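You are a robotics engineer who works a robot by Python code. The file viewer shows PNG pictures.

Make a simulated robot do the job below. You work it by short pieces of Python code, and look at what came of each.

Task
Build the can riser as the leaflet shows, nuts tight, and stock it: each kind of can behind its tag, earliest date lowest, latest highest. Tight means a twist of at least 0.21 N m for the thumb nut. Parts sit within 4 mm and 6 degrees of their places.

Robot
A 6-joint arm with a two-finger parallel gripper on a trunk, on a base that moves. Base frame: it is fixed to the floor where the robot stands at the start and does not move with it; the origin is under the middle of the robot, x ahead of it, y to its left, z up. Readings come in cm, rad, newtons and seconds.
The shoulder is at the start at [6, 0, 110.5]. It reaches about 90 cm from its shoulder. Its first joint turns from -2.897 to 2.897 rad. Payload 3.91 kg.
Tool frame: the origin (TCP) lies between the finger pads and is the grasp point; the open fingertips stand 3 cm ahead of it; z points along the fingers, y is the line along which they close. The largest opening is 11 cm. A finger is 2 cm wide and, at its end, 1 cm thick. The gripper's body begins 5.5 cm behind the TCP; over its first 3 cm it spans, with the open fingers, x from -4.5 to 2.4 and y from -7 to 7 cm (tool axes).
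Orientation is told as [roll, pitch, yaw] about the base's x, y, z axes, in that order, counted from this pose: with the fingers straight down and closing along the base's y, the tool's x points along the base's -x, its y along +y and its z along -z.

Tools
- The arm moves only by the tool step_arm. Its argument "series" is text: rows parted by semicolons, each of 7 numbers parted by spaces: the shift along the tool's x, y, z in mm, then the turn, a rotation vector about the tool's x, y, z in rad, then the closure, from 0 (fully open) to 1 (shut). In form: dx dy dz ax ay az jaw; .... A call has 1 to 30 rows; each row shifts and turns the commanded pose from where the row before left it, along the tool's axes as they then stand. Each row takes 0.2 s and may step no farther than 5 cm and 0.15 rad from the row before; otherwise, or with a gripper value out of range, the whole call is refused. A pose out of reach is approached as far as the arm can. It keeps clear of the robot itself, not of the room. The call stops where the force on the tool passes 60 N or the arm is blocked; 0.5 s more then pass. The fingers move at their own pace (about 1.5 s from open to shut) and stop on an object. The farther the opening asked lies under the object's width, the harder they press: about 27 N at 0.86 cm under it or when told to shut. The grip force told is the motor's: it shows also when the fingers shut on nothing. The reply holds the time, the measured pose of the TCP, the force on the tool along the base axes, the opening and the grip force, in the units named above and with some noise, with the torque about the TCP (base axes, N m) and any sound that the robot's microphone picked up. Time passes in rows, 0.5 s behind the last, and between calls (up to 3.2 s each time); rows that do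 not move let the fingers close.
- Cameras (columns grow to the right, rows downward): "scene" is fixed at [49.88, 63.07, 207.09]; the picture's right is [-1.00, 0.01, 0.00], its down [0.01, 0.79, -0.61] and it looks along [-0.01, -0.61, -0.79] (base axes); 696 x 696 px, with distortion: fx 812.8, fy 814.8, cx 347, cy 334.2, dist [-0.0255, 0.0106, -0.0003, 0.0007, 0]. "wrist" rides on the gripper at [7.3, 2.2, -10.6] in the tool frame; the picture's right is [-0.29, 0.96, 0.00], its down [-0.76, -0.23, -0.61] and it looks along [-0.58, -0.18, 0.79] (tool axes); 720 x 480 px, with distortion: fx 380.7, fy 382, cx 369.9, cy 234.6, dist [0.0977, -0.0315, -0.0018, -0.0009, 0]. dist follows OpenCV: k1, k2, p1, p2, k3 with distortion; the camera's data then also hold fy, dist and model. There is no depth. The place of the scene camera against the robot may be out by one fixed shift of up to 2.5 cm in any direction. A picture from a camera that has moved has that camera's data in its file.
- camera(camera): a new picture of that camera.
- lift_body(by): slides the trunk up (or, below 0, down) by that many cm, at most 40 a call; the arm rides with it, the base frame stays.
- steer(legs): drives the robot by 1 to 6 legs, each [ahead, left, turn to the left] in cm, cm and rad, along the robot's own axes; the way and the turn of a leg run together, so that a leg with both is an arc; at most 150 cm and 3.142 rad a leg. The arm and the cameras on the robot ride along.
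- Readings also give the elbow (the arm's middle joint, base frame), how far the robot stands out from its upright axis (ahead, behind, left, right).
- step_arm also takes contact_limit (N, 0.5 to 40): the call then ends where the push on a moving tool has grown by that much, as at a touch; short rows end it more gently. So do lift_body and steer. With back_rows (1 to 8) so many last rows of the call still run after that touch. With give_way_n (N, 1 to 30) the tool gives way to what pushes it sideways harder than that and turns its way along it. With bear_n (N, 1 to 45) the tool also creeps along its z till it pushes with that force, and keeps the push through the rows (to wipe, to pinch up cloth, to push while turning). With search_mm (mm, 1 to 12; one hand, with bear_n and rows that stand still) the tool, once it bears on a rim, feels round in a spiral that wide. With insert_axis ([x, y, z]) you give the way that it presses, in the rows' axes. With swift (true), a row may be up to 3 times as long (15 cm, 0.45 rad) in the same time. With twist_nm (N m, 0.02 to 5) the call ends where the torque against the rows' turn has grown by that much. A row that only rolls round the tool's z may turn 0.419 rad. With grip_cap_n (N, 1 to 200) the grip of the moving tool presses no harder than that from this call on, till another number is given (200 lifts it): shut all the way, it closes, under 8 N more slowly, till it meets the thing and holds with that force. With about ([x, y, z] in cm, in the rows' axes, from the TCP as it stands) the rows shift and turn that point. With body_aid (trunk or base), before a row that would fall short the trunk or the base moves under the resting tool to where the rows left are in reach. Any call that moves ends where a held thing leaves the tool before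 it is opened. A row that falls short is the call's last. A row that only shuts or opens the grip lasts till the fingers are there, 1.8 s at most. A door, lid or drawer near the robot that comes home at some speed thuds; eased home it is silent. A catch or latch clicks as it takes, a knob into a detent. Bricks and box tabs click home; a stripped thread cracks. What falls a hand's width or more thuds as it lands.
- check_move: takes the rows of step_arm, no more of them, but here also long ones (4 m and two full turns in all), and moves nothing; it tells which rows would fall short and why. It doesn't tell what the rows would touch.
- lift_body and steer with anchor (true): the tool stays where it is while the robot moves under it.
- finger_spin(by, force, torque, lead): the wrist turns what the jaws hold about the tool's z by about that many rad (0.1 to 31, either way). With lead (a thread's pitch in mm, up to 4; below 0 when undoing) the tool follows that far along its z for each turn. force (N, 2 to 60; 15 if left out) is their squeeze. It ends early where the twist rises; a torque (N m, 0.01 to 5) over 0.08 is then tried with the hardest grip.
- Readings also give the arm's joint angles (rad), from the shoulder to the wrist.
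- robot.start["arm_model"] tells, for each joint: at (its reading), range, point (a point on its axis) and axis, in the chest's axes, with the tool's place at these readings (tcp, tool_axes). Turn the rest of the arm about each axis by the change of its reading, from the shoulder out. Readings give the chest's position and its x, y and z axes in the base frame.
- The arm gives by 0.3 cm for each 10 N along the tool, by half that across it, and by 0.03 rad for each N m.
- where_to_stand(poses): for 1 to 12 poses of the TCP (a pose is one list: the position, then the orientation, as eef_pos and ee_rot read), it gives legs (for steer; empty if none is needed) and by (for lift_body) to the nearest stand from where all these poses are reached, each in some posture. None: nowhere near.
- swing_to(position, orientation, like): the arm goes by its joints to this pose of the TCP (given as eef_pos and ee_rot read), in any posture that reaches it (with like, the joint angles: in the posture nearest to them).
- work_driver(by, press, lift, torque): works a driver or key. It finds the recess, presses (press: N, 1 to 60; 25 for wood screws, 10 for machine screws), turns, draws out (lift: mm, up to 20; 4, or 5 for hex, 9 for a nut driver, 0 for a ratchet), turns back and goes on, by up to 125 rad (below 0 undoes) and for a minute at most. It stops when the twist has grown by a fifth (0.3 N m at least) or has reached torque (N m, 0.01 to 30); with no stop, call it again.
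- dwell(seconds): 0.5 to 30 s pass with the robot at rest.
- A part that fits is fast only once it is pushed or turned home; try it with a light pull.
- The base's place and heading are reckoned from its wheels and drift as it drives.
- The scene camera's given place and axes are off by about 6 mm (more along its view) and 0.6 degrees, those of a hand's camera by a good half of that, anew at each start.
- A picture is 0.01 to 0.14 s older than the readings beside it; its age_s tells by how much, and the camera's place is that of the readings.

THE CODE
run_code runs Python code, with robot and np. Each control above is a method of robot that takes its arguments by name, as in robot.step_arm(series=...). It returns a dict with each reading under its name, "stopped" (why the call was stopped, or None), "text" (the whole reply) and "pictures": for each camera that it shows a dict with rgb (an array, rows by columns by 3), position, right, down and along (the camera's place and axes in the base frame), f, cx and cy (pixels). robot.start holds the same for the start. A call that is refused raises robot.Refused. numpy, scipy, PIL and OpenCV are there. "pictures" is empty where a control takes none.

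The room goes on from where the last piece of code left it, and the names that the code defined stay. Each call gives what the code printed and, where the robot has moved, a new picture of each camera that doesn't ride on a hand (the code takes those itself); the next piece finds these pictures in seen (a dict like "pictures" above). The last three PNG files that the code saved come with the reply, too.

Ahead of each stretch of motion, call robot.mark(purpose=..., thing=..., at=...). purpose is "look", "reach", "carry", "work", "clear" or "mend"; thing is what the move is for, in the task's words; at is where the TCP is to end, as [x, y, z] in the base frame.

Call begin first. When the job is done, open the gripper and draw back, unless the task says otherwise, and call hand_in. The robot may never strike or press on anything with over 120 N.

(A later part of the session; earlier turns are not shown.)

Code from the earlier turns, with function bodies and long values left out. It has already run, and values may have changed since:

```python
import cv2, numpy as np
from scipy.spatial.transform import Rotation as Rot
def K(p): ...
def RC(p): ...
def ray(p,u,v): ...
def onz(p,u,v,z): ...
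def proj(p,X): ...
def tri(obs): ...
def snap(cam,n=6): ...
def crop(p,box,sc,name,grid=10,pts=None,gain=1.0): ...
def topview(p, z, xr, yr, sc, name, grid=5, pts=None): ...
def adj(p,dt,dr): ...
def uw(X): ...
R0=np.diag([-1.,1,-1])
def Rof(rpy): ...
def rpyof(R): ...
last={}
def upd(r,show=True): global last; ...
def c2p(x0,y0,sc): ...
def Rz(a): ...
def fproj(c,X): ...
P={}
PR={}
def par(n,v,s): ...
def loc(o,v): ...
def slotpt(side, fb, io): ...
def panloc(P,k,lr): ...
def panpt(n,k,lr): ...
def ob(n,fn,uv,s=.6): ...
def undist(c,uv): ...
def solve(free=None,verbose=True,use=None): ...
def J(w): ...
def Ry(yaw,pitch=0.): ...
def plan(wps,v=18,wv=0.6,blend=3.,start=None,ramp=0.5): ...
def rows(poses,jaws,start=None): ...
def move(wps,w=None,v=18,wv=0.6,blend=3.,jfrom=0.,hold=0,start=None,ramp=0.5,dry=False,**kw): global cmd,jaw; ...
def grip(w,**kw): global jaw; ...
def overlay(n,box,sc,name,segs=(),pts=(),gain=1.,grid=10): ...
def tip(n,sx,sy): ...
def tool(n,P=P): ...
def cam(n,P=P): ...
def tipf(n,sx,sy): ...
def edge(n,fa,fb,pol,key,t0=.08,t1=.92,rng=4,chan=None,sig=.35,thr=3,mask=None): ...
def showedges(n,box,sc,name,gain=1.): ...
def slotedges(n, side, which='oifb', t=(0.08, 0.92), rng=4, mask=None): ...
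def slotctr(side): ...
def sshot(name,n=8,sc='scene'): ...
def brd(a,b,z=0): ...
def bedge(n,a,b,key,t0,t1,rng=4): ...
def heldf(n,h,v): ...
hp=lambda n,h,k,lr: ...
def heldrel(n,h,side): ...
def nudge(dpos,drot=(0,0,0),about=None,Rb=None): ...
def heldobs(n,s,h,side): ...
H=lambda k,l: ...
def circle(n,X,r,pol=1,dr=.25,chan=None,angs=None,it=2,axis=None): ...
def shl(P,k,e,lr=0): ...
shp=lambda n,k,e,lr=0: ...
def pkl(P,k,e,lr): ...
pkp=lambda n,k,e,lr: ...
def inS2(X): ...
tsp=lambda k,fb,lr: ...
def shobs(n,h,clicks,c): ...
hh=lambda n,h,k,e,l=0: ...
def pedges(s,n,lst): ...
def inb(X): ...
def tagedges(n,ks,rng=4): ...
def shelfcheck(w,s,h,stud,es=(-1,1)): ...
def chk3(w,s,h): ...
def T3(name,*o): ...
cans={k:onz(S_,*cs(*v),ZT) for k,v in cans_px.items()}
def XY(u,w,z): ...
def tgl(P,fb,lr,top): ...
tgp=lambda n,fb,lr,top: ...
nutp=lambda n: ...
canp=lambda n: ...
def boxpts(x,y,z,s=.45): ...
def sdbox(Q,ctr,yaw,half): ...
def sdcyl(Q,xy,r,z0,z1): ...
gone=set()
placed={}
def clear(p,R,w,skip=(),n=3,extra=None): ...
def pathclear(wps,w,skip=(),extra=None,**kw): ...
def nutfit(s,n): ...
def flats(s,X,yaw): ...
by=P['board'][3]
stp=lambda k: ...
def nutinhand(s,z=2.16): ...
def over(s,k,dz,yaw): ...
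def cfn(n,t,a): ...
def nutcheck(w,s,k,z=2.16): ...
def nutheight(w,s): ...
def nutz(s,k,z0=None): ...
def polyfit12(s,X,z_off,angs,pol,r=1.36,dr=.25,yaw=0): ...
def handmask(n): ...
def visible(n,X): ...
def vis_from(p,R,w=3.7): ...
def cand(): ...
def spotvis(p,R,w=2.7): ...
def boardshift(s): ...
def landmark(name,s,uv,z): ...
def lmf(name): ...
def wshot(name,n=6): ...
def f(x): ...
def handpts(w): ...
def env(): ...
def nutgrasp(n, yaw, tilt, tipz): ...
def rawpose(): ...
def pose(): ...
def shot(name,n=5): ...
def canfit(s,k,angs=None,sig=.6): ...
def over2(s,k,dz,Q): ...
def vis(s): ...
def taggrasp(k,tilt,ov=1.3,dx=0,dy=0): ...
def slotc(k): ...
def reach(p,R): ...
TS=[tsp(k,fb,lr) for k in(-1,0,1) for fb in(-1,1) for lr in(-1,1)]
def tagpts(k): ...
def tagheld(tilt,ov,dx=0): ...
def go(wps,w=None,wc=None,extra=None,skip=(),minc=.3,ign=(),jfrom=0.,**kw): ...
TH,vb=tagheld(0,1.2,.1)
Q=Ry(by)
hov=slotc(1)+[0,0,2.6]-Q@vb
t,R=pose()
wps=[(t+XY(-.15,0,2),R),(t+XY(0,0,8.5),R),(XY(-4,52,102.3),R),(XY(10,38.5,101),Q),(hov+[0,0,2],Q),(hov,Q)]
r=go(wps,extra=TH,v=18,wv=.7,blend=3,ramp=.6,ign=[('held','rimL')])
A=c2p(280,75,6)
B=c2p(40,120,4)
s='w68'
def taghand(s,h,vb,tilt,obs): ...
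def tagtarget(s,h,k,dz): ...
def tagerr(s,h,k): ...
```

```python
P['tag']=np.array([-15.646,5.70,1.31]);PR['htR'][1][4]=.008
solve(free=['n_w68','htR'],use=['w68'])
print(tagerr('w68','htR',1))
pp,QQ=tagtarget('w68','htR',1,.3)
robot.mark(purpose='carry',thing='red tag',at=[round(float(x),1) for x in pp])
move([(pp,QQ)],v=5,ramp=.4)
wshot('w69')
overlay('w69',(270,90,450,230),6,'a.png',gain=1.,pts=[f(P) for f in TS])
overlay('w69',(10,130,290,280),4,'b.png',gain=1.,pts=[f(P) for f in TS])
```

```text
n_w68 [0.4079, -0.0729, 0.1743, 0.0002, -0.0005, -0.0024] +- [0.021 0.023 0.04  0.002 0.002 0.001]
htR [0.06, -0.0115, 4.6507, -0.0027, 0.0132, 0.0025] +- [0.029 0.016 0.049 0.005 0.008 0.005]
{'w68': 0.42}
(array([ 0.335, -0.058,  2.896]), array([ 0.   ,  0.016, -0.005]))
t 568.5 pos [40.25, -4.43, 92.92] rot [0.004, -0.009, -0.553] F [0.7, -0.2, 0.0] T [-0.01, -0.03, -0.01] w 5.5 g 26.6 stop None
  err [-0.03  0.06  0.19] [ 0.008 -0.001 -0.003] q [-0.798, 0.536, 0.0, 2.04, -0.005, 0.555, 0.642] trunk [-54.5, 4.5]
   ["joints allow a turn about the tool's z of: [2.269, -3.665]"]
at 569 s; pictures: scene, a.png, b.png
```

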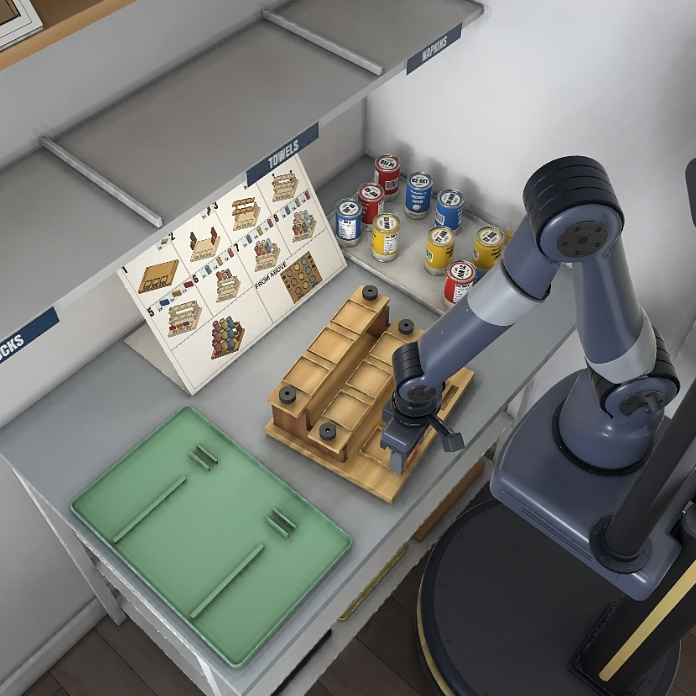

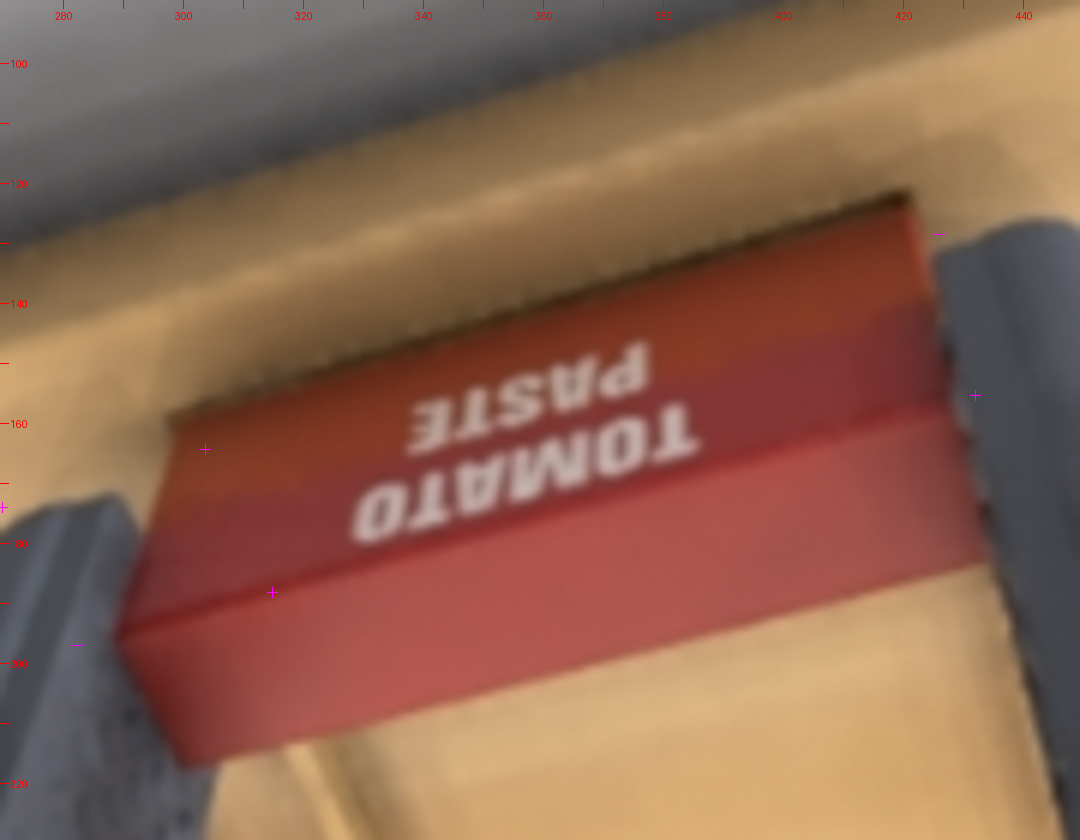

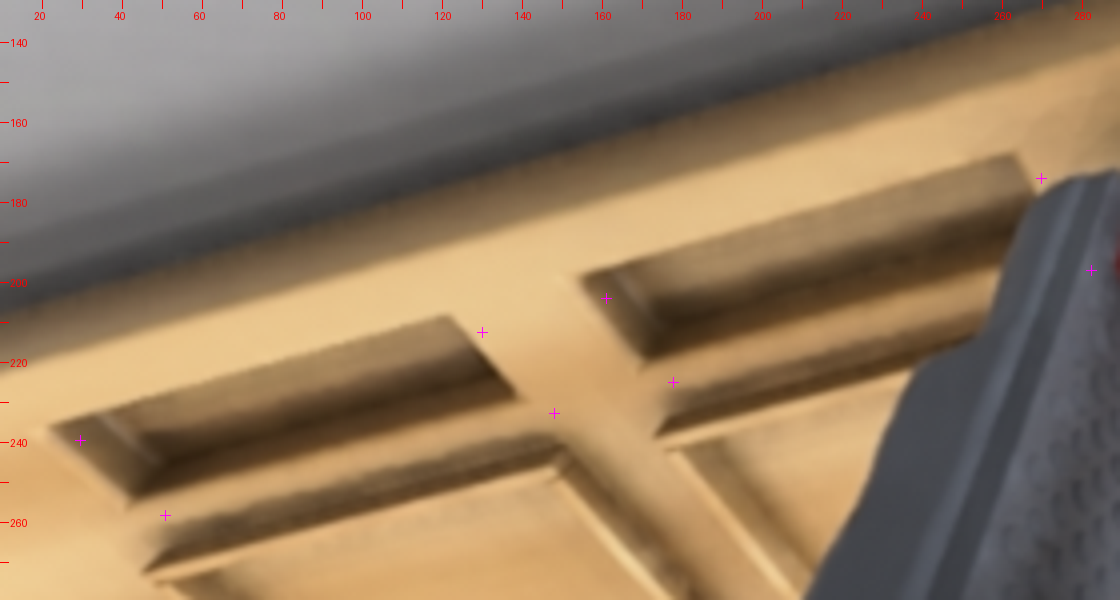

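```python
A=c2p(270,90,6);B=c2p(10,130,4)
s='w69'
for a,uv in (((1,-1,-1),A(163,416)),((1,-1,1),A(912,187)),
             ((0,-1,-1),B(576,277)),((0,1,-1),B(645,364)),((0,-1,1),B(1016,151)),
             ((-1,-1,-1),B(47,427)),((-1,1,-1),B(129,503)),((-1,-1,1),B(448,313)),((-1,1,1),B(524,397))):
    ob(s,tsp(*a),uv,.6)
solve(free=['n_w69'],use=[s]);print(tagerr(s,'htR',1))
```

```text
n_w69 [0.3981, -0.1051, -0.0441, 0.001, -0.0007, -0.0022] +- [0.019 0.025 0.038 0.002 0.002 0.001]
{'w69': 0.48}
(array([-0.073,  0.041,  0.267]), array([ 0.008,  0.004, -0.002]))
at 569 s; pictures: none, as the robot has not moved
```

```python
move([nudge([.05,-.03,-.15]),nudge([.05,-.03,-1.35])],v=1.2,blend=.05,ramp=.2,contact_limit=4)
wshot('w70')
overlay('w70',(270,90,450,230),6,'a.png',gain=1.,pts=[f(P) for f in TS])
overlay('w70',(0,140,280,290),4,'b.png',gain=1.,pts=[f(P) for f in TS])
```

```text
t 570.4 pos [40.33, -4.53, 91.94] rot [0.002, -0.007, -0.553] F [-0.9, 0.4, 1.2] T [-0.04, 0.1, 0.04] w 5.5 g 27.1 stop stopped in row 7: the force on the tool changed by as much as was asked; the commanded pose now lies on the row's line, as far along as the tool got
  err [ 0.05 -0.05  0.37] [-0.001  0.003 -0.   ] q [-0.794, 0.564, 0.0, 2.039, -0.005, 0.529, 0.641] trunk [-54.5, 4.5]
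   ["joints allow a turn about the tool's z of: [2.269, -3.665]", "stopped in row 7: the force on the tool changed by as much as was asked; the commanded pose now lies on the row's line, as far along as the tool got"]
at 570 s; pictures: scene, a.png, b.png
```

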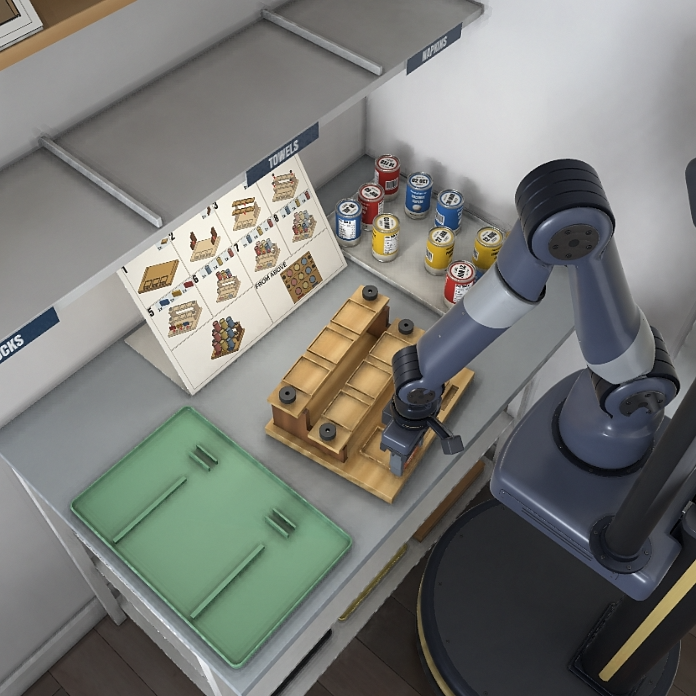

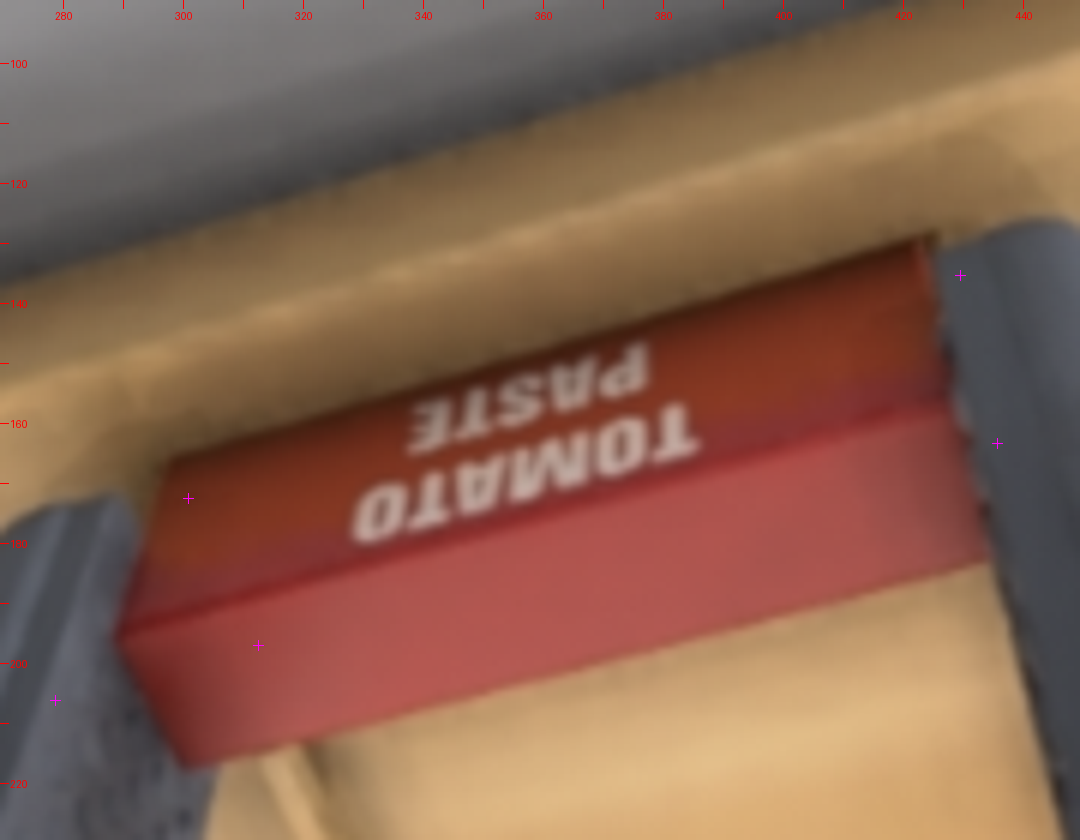

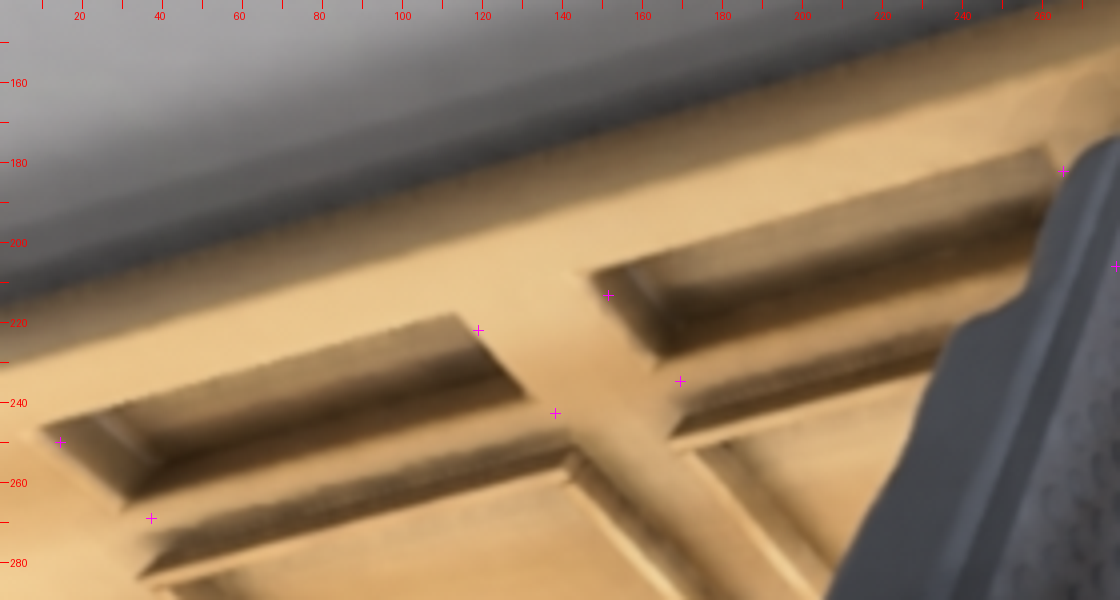

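```python
A=c2p(270,90,6);B=c2p(0,140,4)
s='w70'
for a,uv in (((1,-1,1),A(936,231)),
             ((0,-1,-1),B(585,274)),((0,1,-1),B(657,366)),((0,-1,1),B(1044,145)),
             ((-1,-1,-1),B(37,427)),((-1,1,-1),B(124,506)),((-1,-1,1),B(456,311)),((-1,1,1),B(533,398))):
    ob(s,tsp(*a),uv,.6)
solve(free=['n_w70'],use=[s]);print(tagerr(s,'htR',1))
# slot floor from w68: foot of the back wall of the middle slot
B=c2p(40,120,4);c=cam('w68')
for uv in (B(612,232),B(155,362)):
    o,d=ray(c,*uv);oo=inb(o);dd=Rz(by).T@d;lam=(P['tag'][0]+P['tag'][2]/2-oo[0])/dd[0];print((oo+lam*dd).round(2))
# board pockets
for uv in (B(142,459),B(518,359),B(413,725),B(607,332),(355.5,249.5),(330.5,256)):
    print(inb(onz(c,*uv,P['board'][2]+.5)).round(2))
for w_ in (6.0,6.1,6.2):
  for ov in (1.0,1.2):
    p,R=taggrasp('tB',0,ov=ov,dx=.15);print(w_,ov,clear(p,R,w_,skip=('tB',),n=3))
```

```text
n_w70 [0.3158, -0.104, 0.0308, 0.0015, -0.0006, -0.0022] +- [0.018 0.025 0.036 0.002 0.002 0.001]
{'w70': 0.48}
(array([-0.034, -0.051, -0.638]), array([ 0.006,  0.006, -0.002]))
[-14.99  -3.07  -1.05]
[-14.99 -10.56  -0.97]
[-14.23 -10.4    0.5 ]
[-14.21  -4.39   0.5 ]
[ -8.41 -10.4    0.5 ]
[-14.25  -2.99   0.5 ]
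[-8.4   4.54  0.5 ]
[-8.36  2.89  0.5 ]
6.0 1.0 [(0.35, 'finger', 'Y_jan'), (0.81, 'tip', 'rimF'), (0.91, 'tip', 'Y_jan')]
6.0 1.2 [(0.23, 'finger', 'Y_jan'), (0.66, 'tip', 'rimF'), (0.91, 'tip', 'Y_jan')]
6.1 1.0 [(0.32, 'finger', 'Y_jan'), (0.78, 'tip', 'rimF'), (0.86, 'tip', 'Y_jan')]
6.1 1.2 [(0.18, 'finger', 'Y_jan'), (0.62, 'tip', 'rimF'), (0.86, 'tip', 'Y_jan')]
6.2 1.0 [(0.3, 'finger', 'Y_jan'), (0.75, 'tip', 'rimF'), (0.81, 'tip', 'Y_jan')]
6.2 1.2 [(0.14, 'finger', 'Y_jan'), (0.59, 'tip', 'rimF'), (0.81, 'tip', 'Y_jan')]
at 570 s; pictures: none, as the robot has not moved
```

```python
pts=[tsp(k,1,-1)(P)-[0,0,D] for k in(0,-1) for D in(0,.6,.8,1.0,1.2)]+[tsp(k,0,-1)(P)-[0,0,D] for k in(0,-1) for D in(.6,.8,1.0,1.2)]
overlay('w70',(135,190,195,245),16,'a.png',gain=1.7,pts=pts)
overlay('w70',(0,225,60,280),16,'b.png',gain=1.7,pts=pts)
```

```text
at 570 s; pictures: a.png, b.png
```

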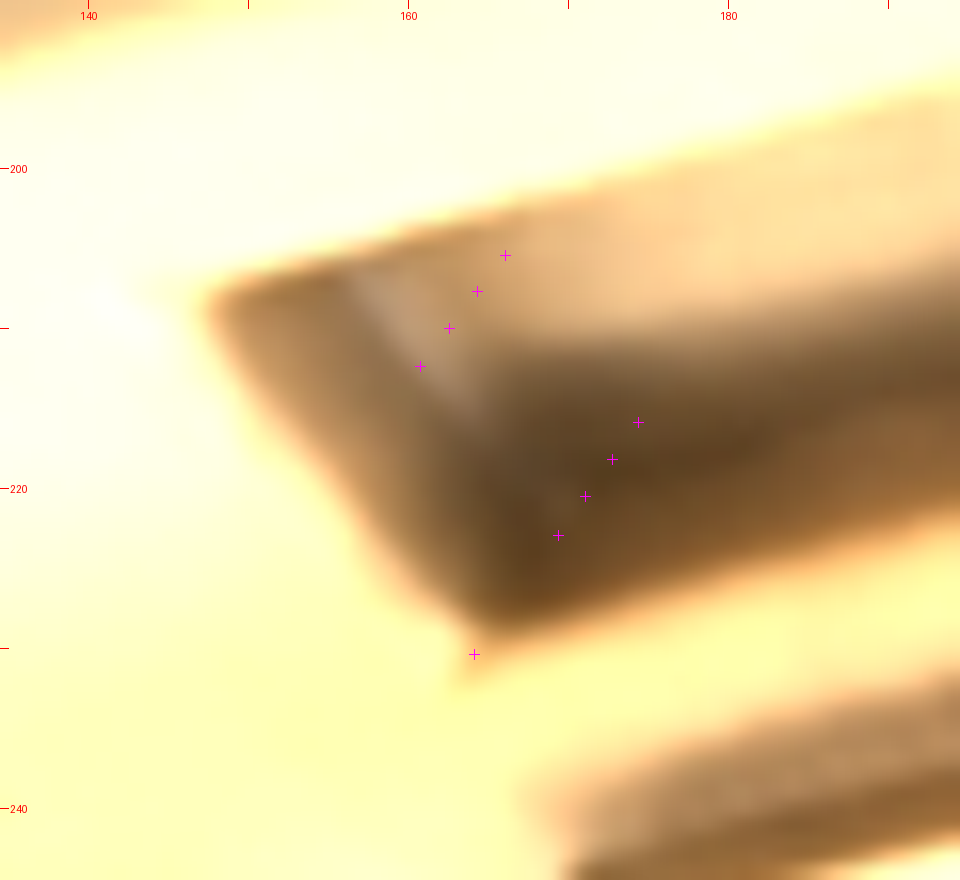

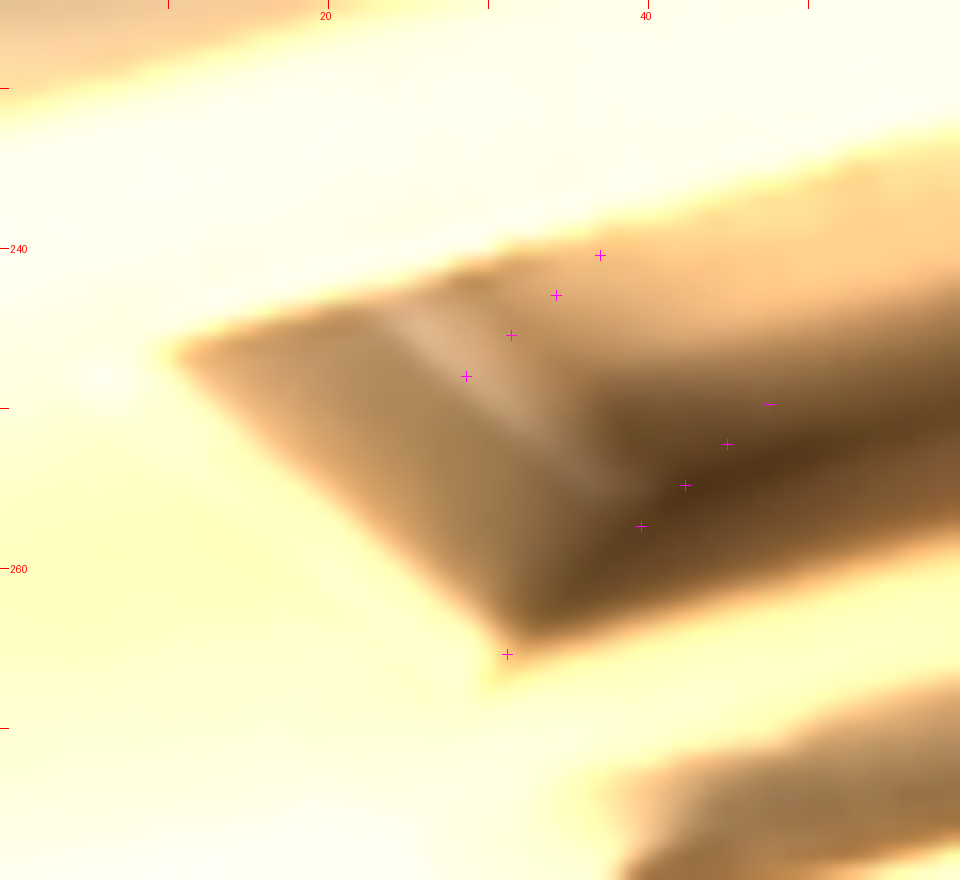

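```python
placed['tR']=lambda Q:sdbox(Q,slotc(1)+[0,0,.82],by,np.array([.55,2.78,1.43]))
par('bp',[-11.3],[.3])
pg,Rg=taggrasp('tB',0,ov=1.1,dx=.15)
robot.mark(purpose='clear',thing='red tag',at=[round(float(x),1) for x in pose()[0]+[0,0,4]])
grip(6.2)
t,R=pose()
wps=[(t+[0,0,5],R),(XY(8,37,101),Ry(by-.55)),(pg+XY(4,-2.5,10),Ry(P['tB'][2]+.12)),(pg+XY(0,-.7,8),Rg),(pg+XY(0,-.4,4),Rg)]
robot.mark(purpose='reach',thing='blue tag',at=[round(float(x),1) for x in pg])
r=go(wps,v=18,wv=.7,blend=2.5,ramp=.6,ign=[('tip','p_tR')])
if r:
    wshot('w71');sshot('s64')
    overlay('w71',(240,20,490,220),4,'a.png',pts=tagpts('tB'),gain=1.1)
    overlay('w71',(0,0,720,480),1,'b.png',pts=[canp(k)(P) for k in cans],grid=0)
```

```text
t 571.0 pos [40.4, -4.58, 91.88] rot [0.0, -0.007, -0.551] F [-0.1, 0.2, -0.5] T [0.01, 0.01, 0.01] w 6.2 g 0.1 stop None
19 rows [(0.18, ('tip', 'p_tR'), 0), (0.76, ('finger', 'Y_jan'), 18), (1.2, ('tip', 'Y_jan'), 18), (1.28, ('tip', 'Y_aug'), 16), (1.35, ('finger', 'Y_aug'), 18)]
t 575.8 pos [25.55, -45.87, 95.19] rot [0.009, 0.004, -2.3] F [0.0, 0.5, 0.5] T [-0.02, 0.02, 0.0] w 6.2 g 0.0 stop None
  err [0.13 0.15 0.19] [-0.003 -0.009  0.004] q [0.452, 0.66, 0.0, 1.676, 0.01, 0.801, 1.129] trunk [-54.5, 4.5]
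   ["joints allow a turn about the tool's z of: [1.745, -4.014]"]
at 576 s; pictures: scene, a.png, b.png
```

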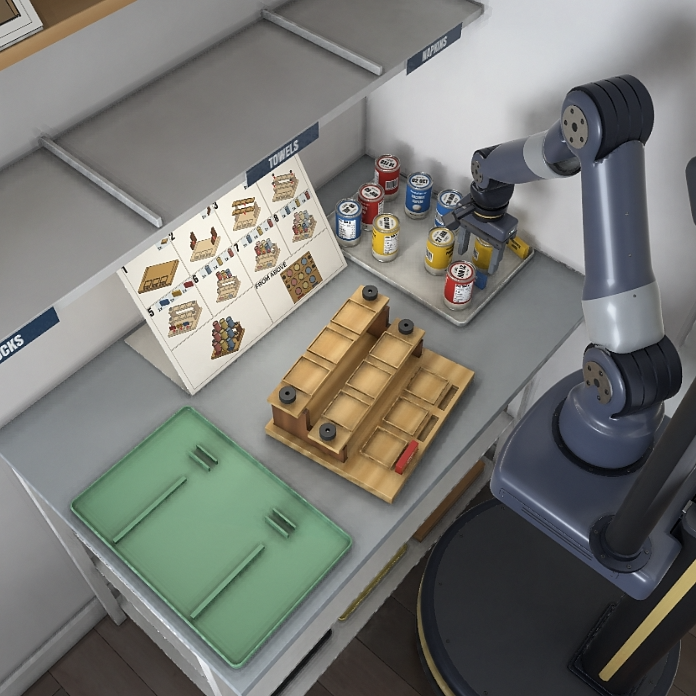

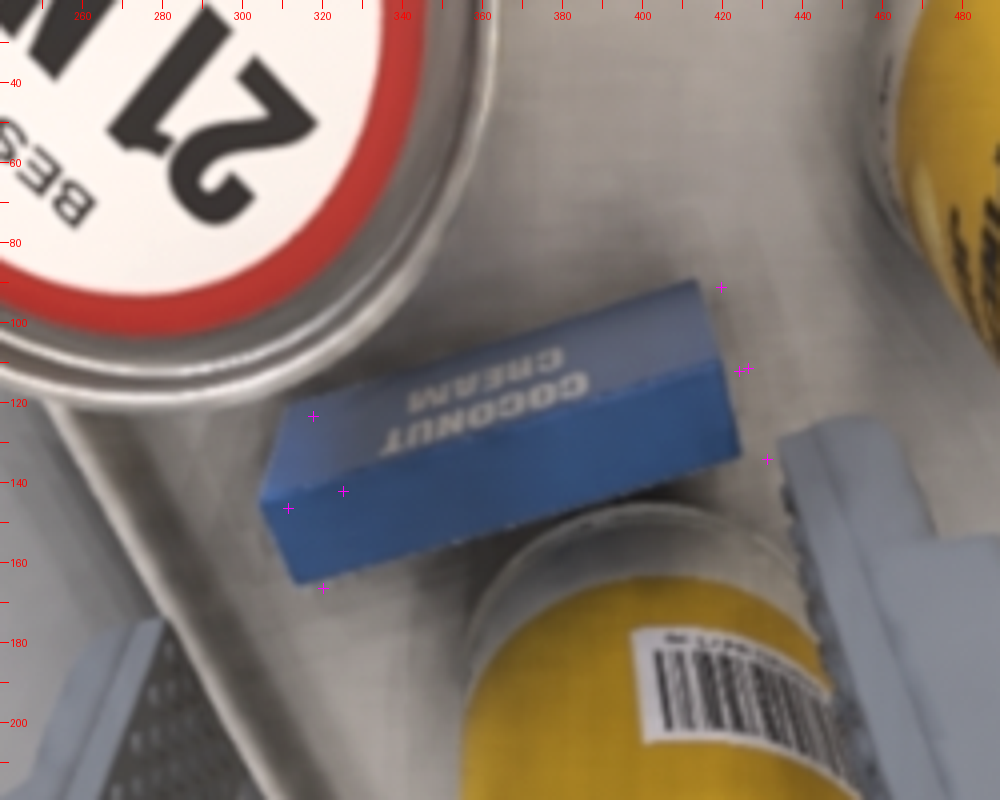

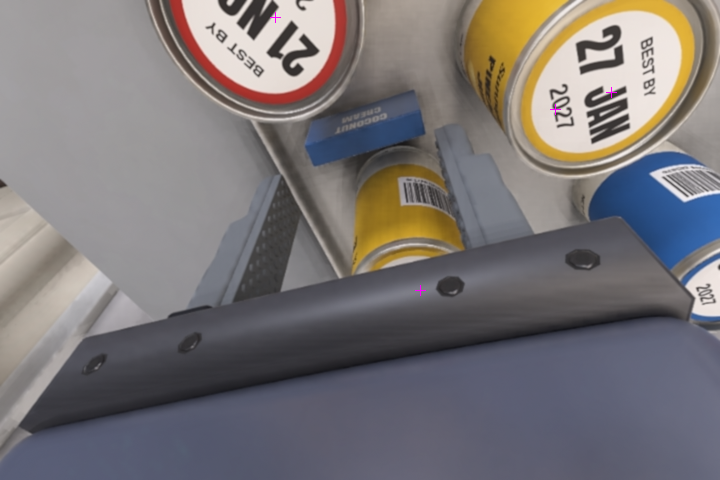

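```python
A=c2p(240,20,4);s='w71'
for a,uv in (((-1,-1,1),(259,501)),((1,-1,1),(297,587)),((1,1,1),(742,455)),((-1,1,1),(720,358)),((-1,1,0),(697,279))):
    ob(s,tgp('tB',*a),A(*uv),.6)
solve(free=['n_w71'],use=[s])
canfit(s,'Y_jan',sig=1.5);canfit(s,'R_nov',sig=3,angs=None)
PR['tB']=(P['tB'].copy(),np.array([.08,.08,.03]))
solve(free=['n_w71','tB'],use=[s])
pg,Rg=taggrasp('tB',0,ov=1.05,dx=.15);t,R=tool(s);print(R.T@(pg-t))
X,r_,e=circle(s,canp('Y_jan')(P)+[0,0,.2],2.68,pol=0,dr=.2,it=2);print(X-canp('Y_jan')(P),r_,e)
print(clear(pg,Rg,6.2,skip=('tB',)))
```

```text
n_w71 [0.0651, -0.3315, -0.079, -0.0005, -0.0002, -0.0006] +- [0.029 0.024 0.07  0.002 0.002 0.002]
{'w71': 0.45}
Y_jan [-0.02 -0.02  0.  ] 1.912 0.0
R_nov [-0.08 -0.02  0.  ] 1.905 0.182
tB [25.7194, -46.0474, -2.2972] +- [0.037 0.04  0.006]
n_w71 [0.0877, -0.2994, -0.0747, -0.0002, -0.0001, -0.0004] +- [0.029 0.043 0.057 0.002 0.002 0.002]
{'w71': 0.72}
[-0.005  0.084  4.07 ]
[0.05  0.072 0.2  ] 2.635299773615004 0.08140363072377842
[(0.26, 'finger', 'Y_jan'), (0.71, 'tip', 'rimF'), (0.81, 'tip', 'Y_jan')]
at 576 s; pictures: none, as the robot has not moved
```

```python
n=P['n_w71'][:3];tg=pg-n+XY(0,-.05,0)
move([(tg+[0,0,2.5],Rg),(tg,Rg)],v=2.5,contact_limit=2.5,ramp=.2,blend=.6)
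if last['stopped'] is None: grip(0)
wshot('w72')
crop(cam('w72'),(0,0,720,480),1,'a.png',grid=0)
```

```text
t 578.3 pos [25.51, -46.02, 91.06] rot [0.0, -0.003, -2.301] F [-0.1, -0.5, -0.1] T [0.01, -0.01, -0.02] w 6.2 g 0.0 stop None
  err [-0.1  -0.11 -0.06] [-0.002  0.002 -0.001] q [0.447, 0.754, 0.0, 1.681, -0.002, 0.703, 1.141] trunk [-54.5, 4.5]
   ["joints allow a turn about the tool's z of: [1.745, -4.014]"]
t 579.7 pos [25.49, -46.05, 91.1] rot [0.0, -0.003, -2.301] F [-0.4, 0.0, 0.5] T [0.01, -0.05, -0.02] w 5.48 g 26.8 stop None
at 580 s; pictures: scene, a.png
```

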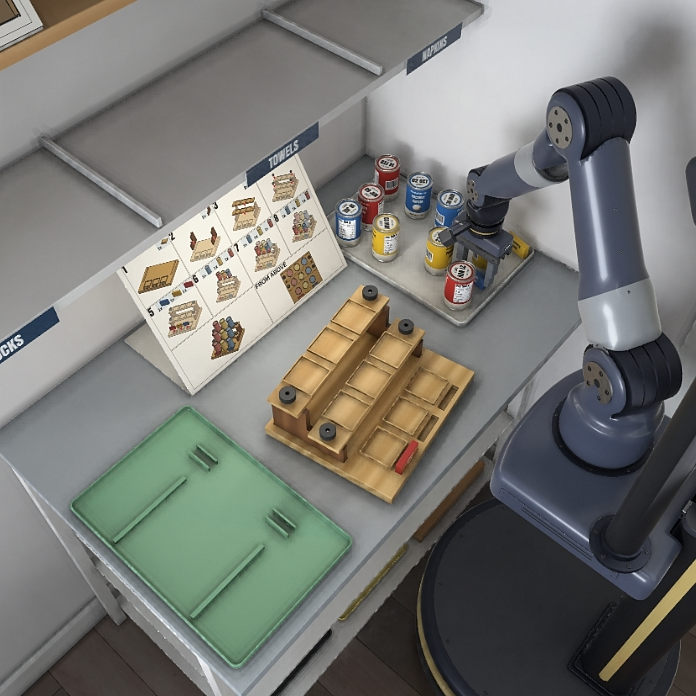

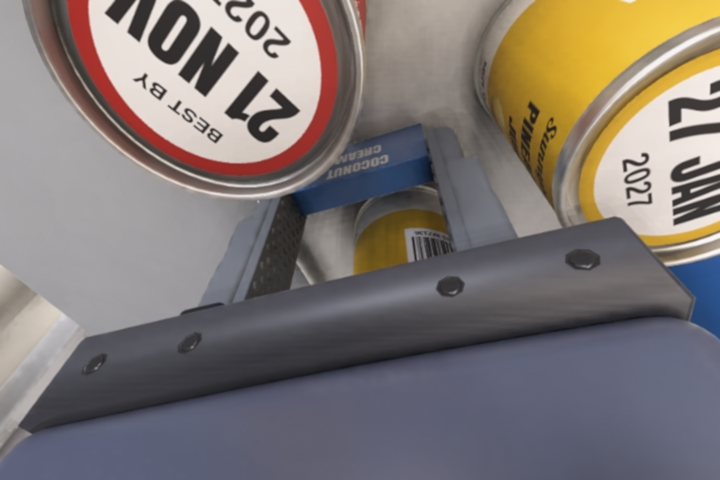

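```python
gone.add('tB')
TH,vb=tagheld(0,1.05,.1)
Q=Ry(by);hov=slotc(-1)+[-.25,.05,2.6]-Q@vb
t,R=pose()
wps=[(t+XY(0,-.2,4),R),(t+XY(.3,-2.2,9.8),R),(XY(-5,38,100.5),Ry(by-.6)),(hov+[0,0,2]+XY(-1.5,0,0),Q),(hov,Q)]
robot.mark(purpose='carry',thing='blue tag',at=[round(float(x),1) for x in hov])
r=go(wps,extra=TH,v=18,wv=.7,blend=2.5,ramp=.6)
if r:
    wshot('w73');sshot('s65')
    overlay('w73',(280,75,450,230),6,'a.png',gain=1.)
    overlay('w73',(430,10,720,160),4,'b.png',gain=1.,pts=[f(P) for f in TS])
```

```text
19 rows [(1.06, ('finger', 'Y_jan'), 0), (1.06, ('tip', 'Y_aug'), 2), (1.1, ('held', 'R_nov'), 6), (1.2, ('finger', 'Y_aug'), 1), (1.31, ('tip', 'rimF'), 0)]
t 584.6 pos [32.83, -17.03, 95.42] rot [-0.001, 0.006, -0.554] F [0.1, -0.3, -0.3] T [-0.02, 0.0, 0.03] w 5.48 g 27.0 stop None
  err [0.11 0.12 0.01] [0.002 0.006 0.001] q [-0.321, 0.363, 0.0, 2.19, 0.0, 0.593, 0.166] trunk [-54.5, 4.5]
   ["joints allow a turn about the tool's z of: [2.793, -3.142]"]
at 585 s; pictures: scene, a.png, b.png
```

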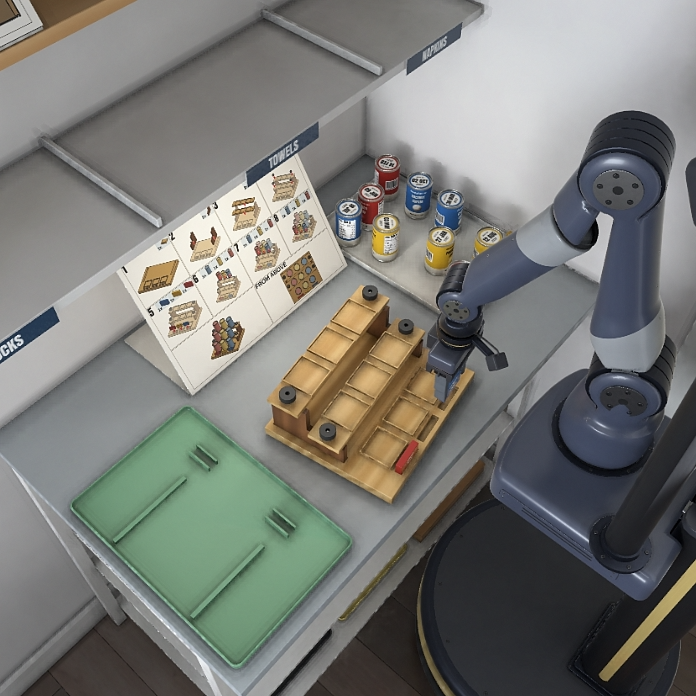

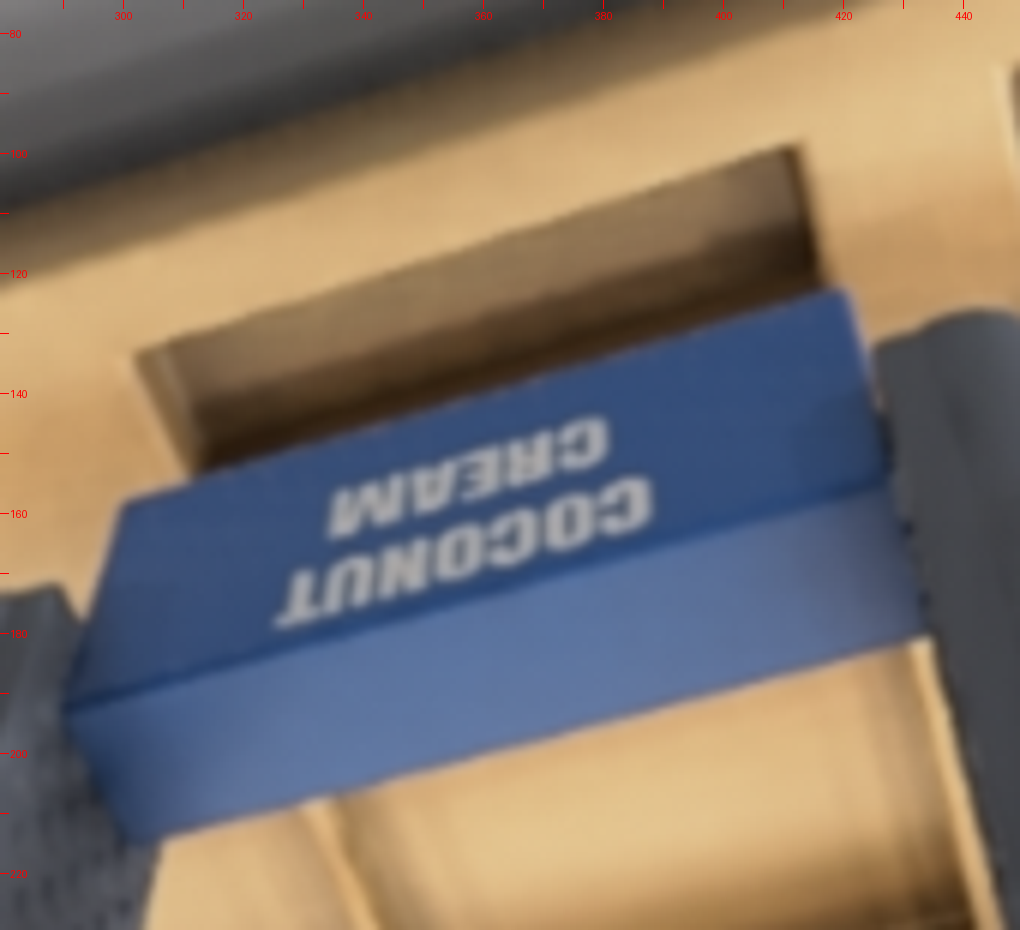

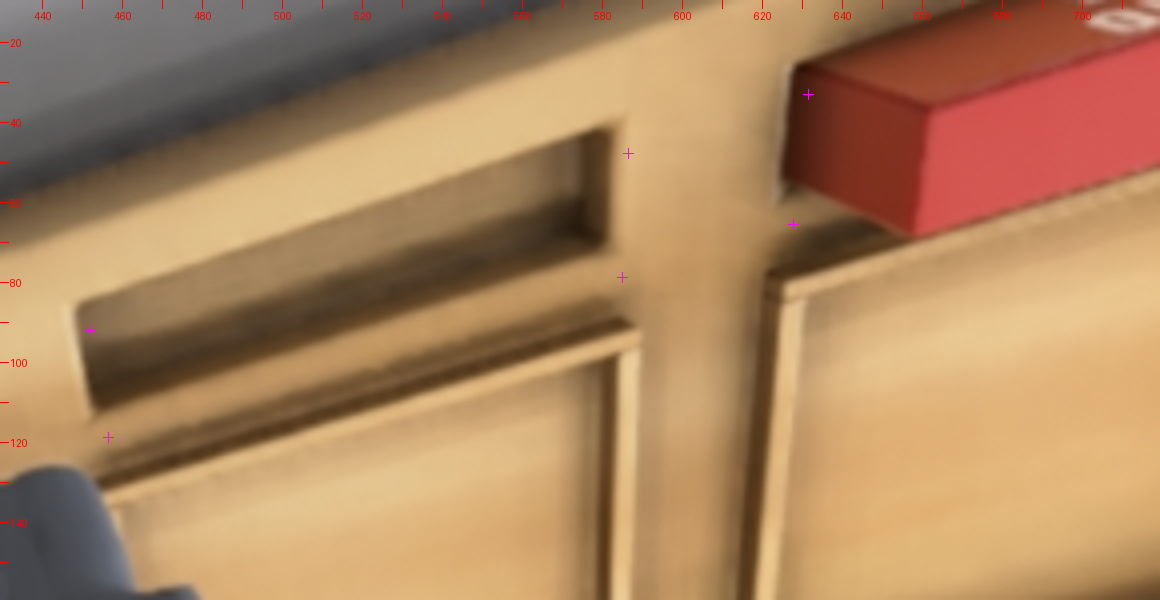

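```python
A=c2p(280,75,6);B=c2p(430,10,4)
s='w73'
for a,uv in (((-1,-1,-1),A(130,354)),((-1,-1,1),A(806,139)),
             ((0,-1,-1),B(75,305)),((0,1,-1),B(93,416)),((0,-1,1),B(617,121)),((0,1,1),B(609,249)),((1,-1,-1),B(792,63))):
    ob(s,tsp(*a),uv,.6)
taghand(s,'htB',vb,0,[((-1,-1,0),A(121,501)),((-1,1,0),A(845,285)),((-1,-1,1),A(62,713)),((1,-1,1),A(133,847)),((1,1,1),A(930,636))])
PR['htB'][1][4]=.008
solve(free=['n_w73','htB'],use=[s]);print(tagerr(s,'htB',-1))
pp,QQ=tagtarget(s,'htB',-1,.3)
move([(pp,QQ)],v=5,ramp=.4)
wshot('w74')
overlay('w74',(270,90,450,230),6,'a.png',gain=1.,pts=[f(P) for f in TS])
overlay('w74',(430,30,720,180),4,'b.png',gain=1.,pts=[f(P) for f in TS])
```

```text
n_w73 [0.3063, -0.0613, 0.0383, 0.0012, -0.0012, -0.003] +- [0.028 0.021 0.045 0.002 0.002 0.002]
htB [0.0635, -0.0175, 4.8571, -0.0005, 0.0193, -0.0004] +- [0.031 0.017 0.052 0.005 0.01  0.005]
{'w73': 0.57}
(array([0.092, 0.166, 2.644]), array([ 0.001,  0.025, -0.001]))
t 585.9 pos [32.6, -17.25, 93.03] rot [0.003, -0.018, -0.555] F [-0.5, -0.3, 0.1] T [0.01, -0.02, -0.02] w 5.48 g 27.3 stop None
  err [ 0.04 -0.2  -0.05] [ 0.005 -0.002 -0.002] q [-0.311, 0.436, 0.0, 2.224, 0.002, 0.463, 0.154] trunk [-54.5, 4.5]
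   ["joints allow a turn about the tool's z of: [2.793, -3.142]"]
at 586 s; pictures: scene, a.png, b.png
```

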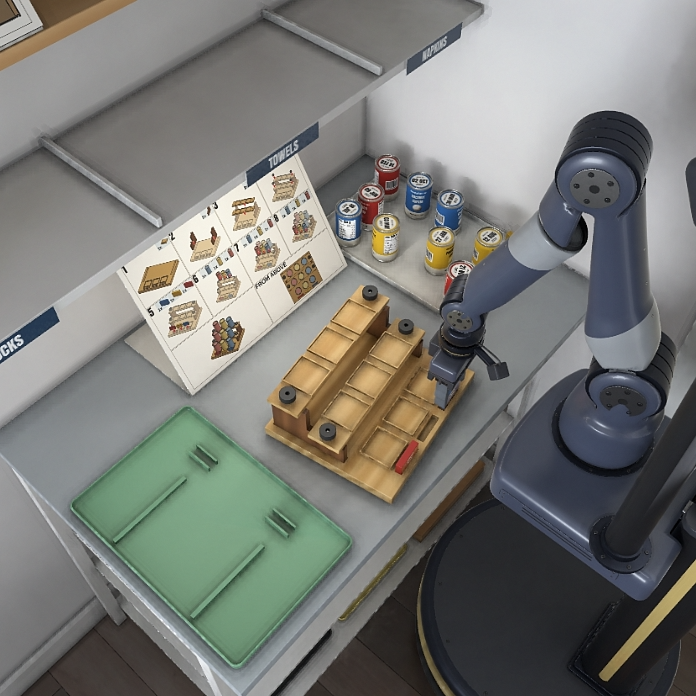

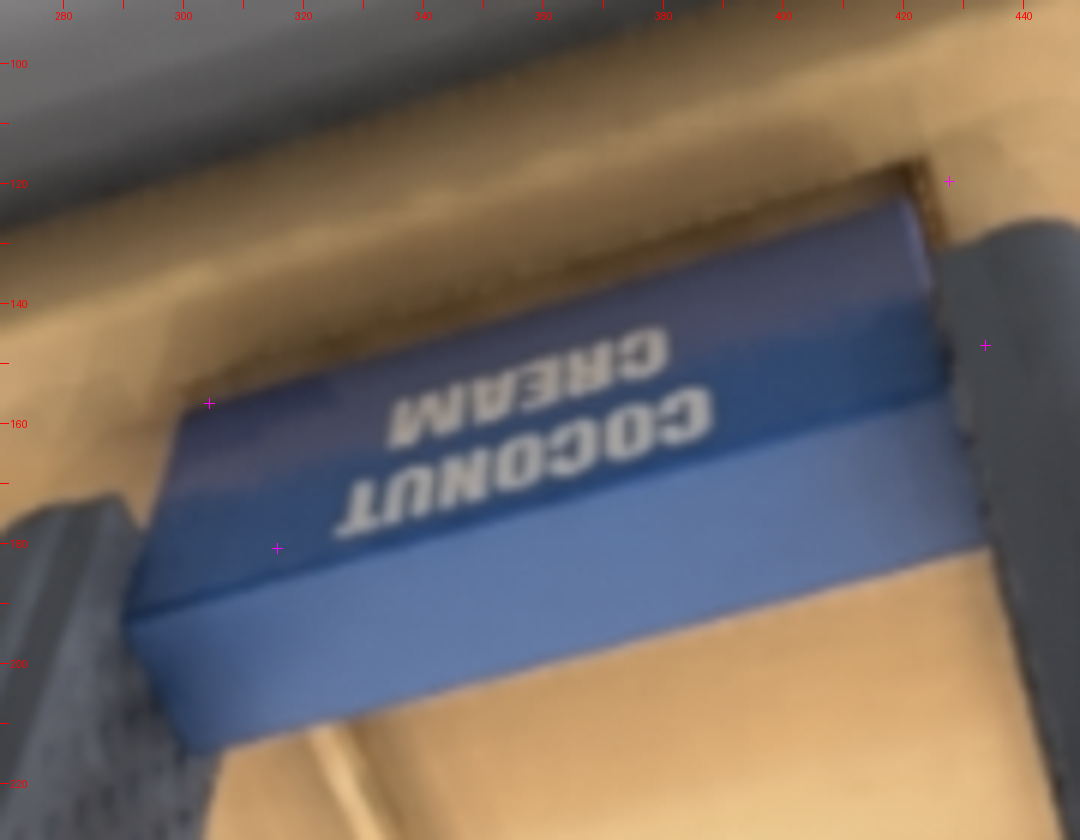

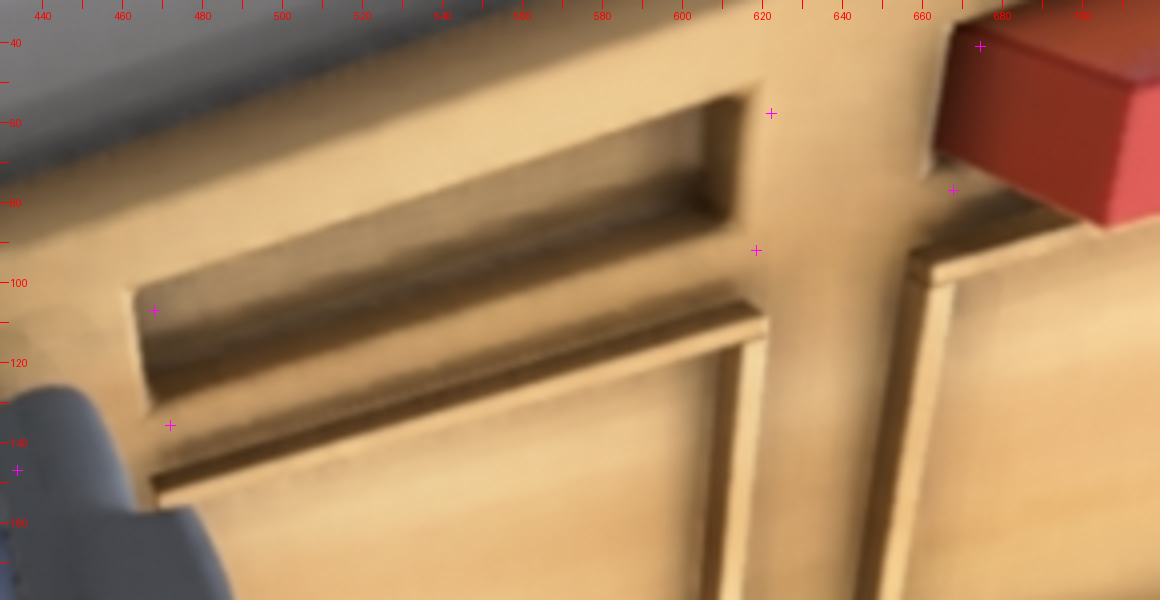

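```python
A=c2p(270,90,6);B=c2p(430,30,4)
s='w74'
for a,uv,sg in (((-1,-1,-1),A(180,386),1.),((-1,-1,1),A(928,155),.6),
             ((0,-1,-1),B(133,290),.6),((0,1,-1),B(149,416),.6),((0,-1,1),B(755,86),.6),((0,1,1),B(739,224),.6),((1,-1,-1),B(953,21),.6),((1,1,-1),B(928,170),.8)):
    ob(s,tsp(*a),uv,sg)
solve(free=['n_w74'],use=[s]);e,er=tagerr(s,'htB',-1);print(e,er)
if abs(e[0])<.3 and abs(e[1])<.3:
    move([nudge([-e[0]*.9,-e[1]*.9,-.08]),nudge([-e[0]*.9,-e[1]*.9,-e[2]-.85])],v=1.2,blend=.05,ramp=.2,contact_limit=4)
    wshot('w75')
    overlay('w75',(270,90,450,230),6,'a.png',gain=1.,pts=[f(P) for f in TS])
    overlay('w75',(430,30,720,180),4,'b.png',gain=1.,pts=[f(P) for f in TS])
```

```text
n_w74 [0.251, 0.0108, 0.0928, 0.0016, -0.0011, -0.003] +- [0.029 0.019 0.046 0.002 0.002 0.002]
{'w74': 1.01}
[ 0.043 -0.089  0.308] [ 0.006  0.001 -0.002]
t 587.2 pos [32.5, -17.1, 92.75] rot [0.003, -0.018, -0.555] F [-0.2, -0.5, 0.2] T [0.0, 0.03, 0.05] w 5.48 g 27.3 stop stopped in row 4: the force on the tool changed by as much as was asked; the commanded pose now lies on the row's line, as far along as the tool got
  err [-0.11  0.06  0.88] [-0. -0.  0.] q [-0.314, 0.447, 0.0, 2.225, 0.002, 0.45, 0.157] trunk [-54.5, 4.5]
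   ["joints allow a turn about the tool's z of: [2.793, -3.142]", "stopped in row 4: the force on the tool changed by as much as was asked; the commanded pose now lies on the row's line, as far along as the tool got"]
at 587 s; pictures: scene, a.png, b.png
```

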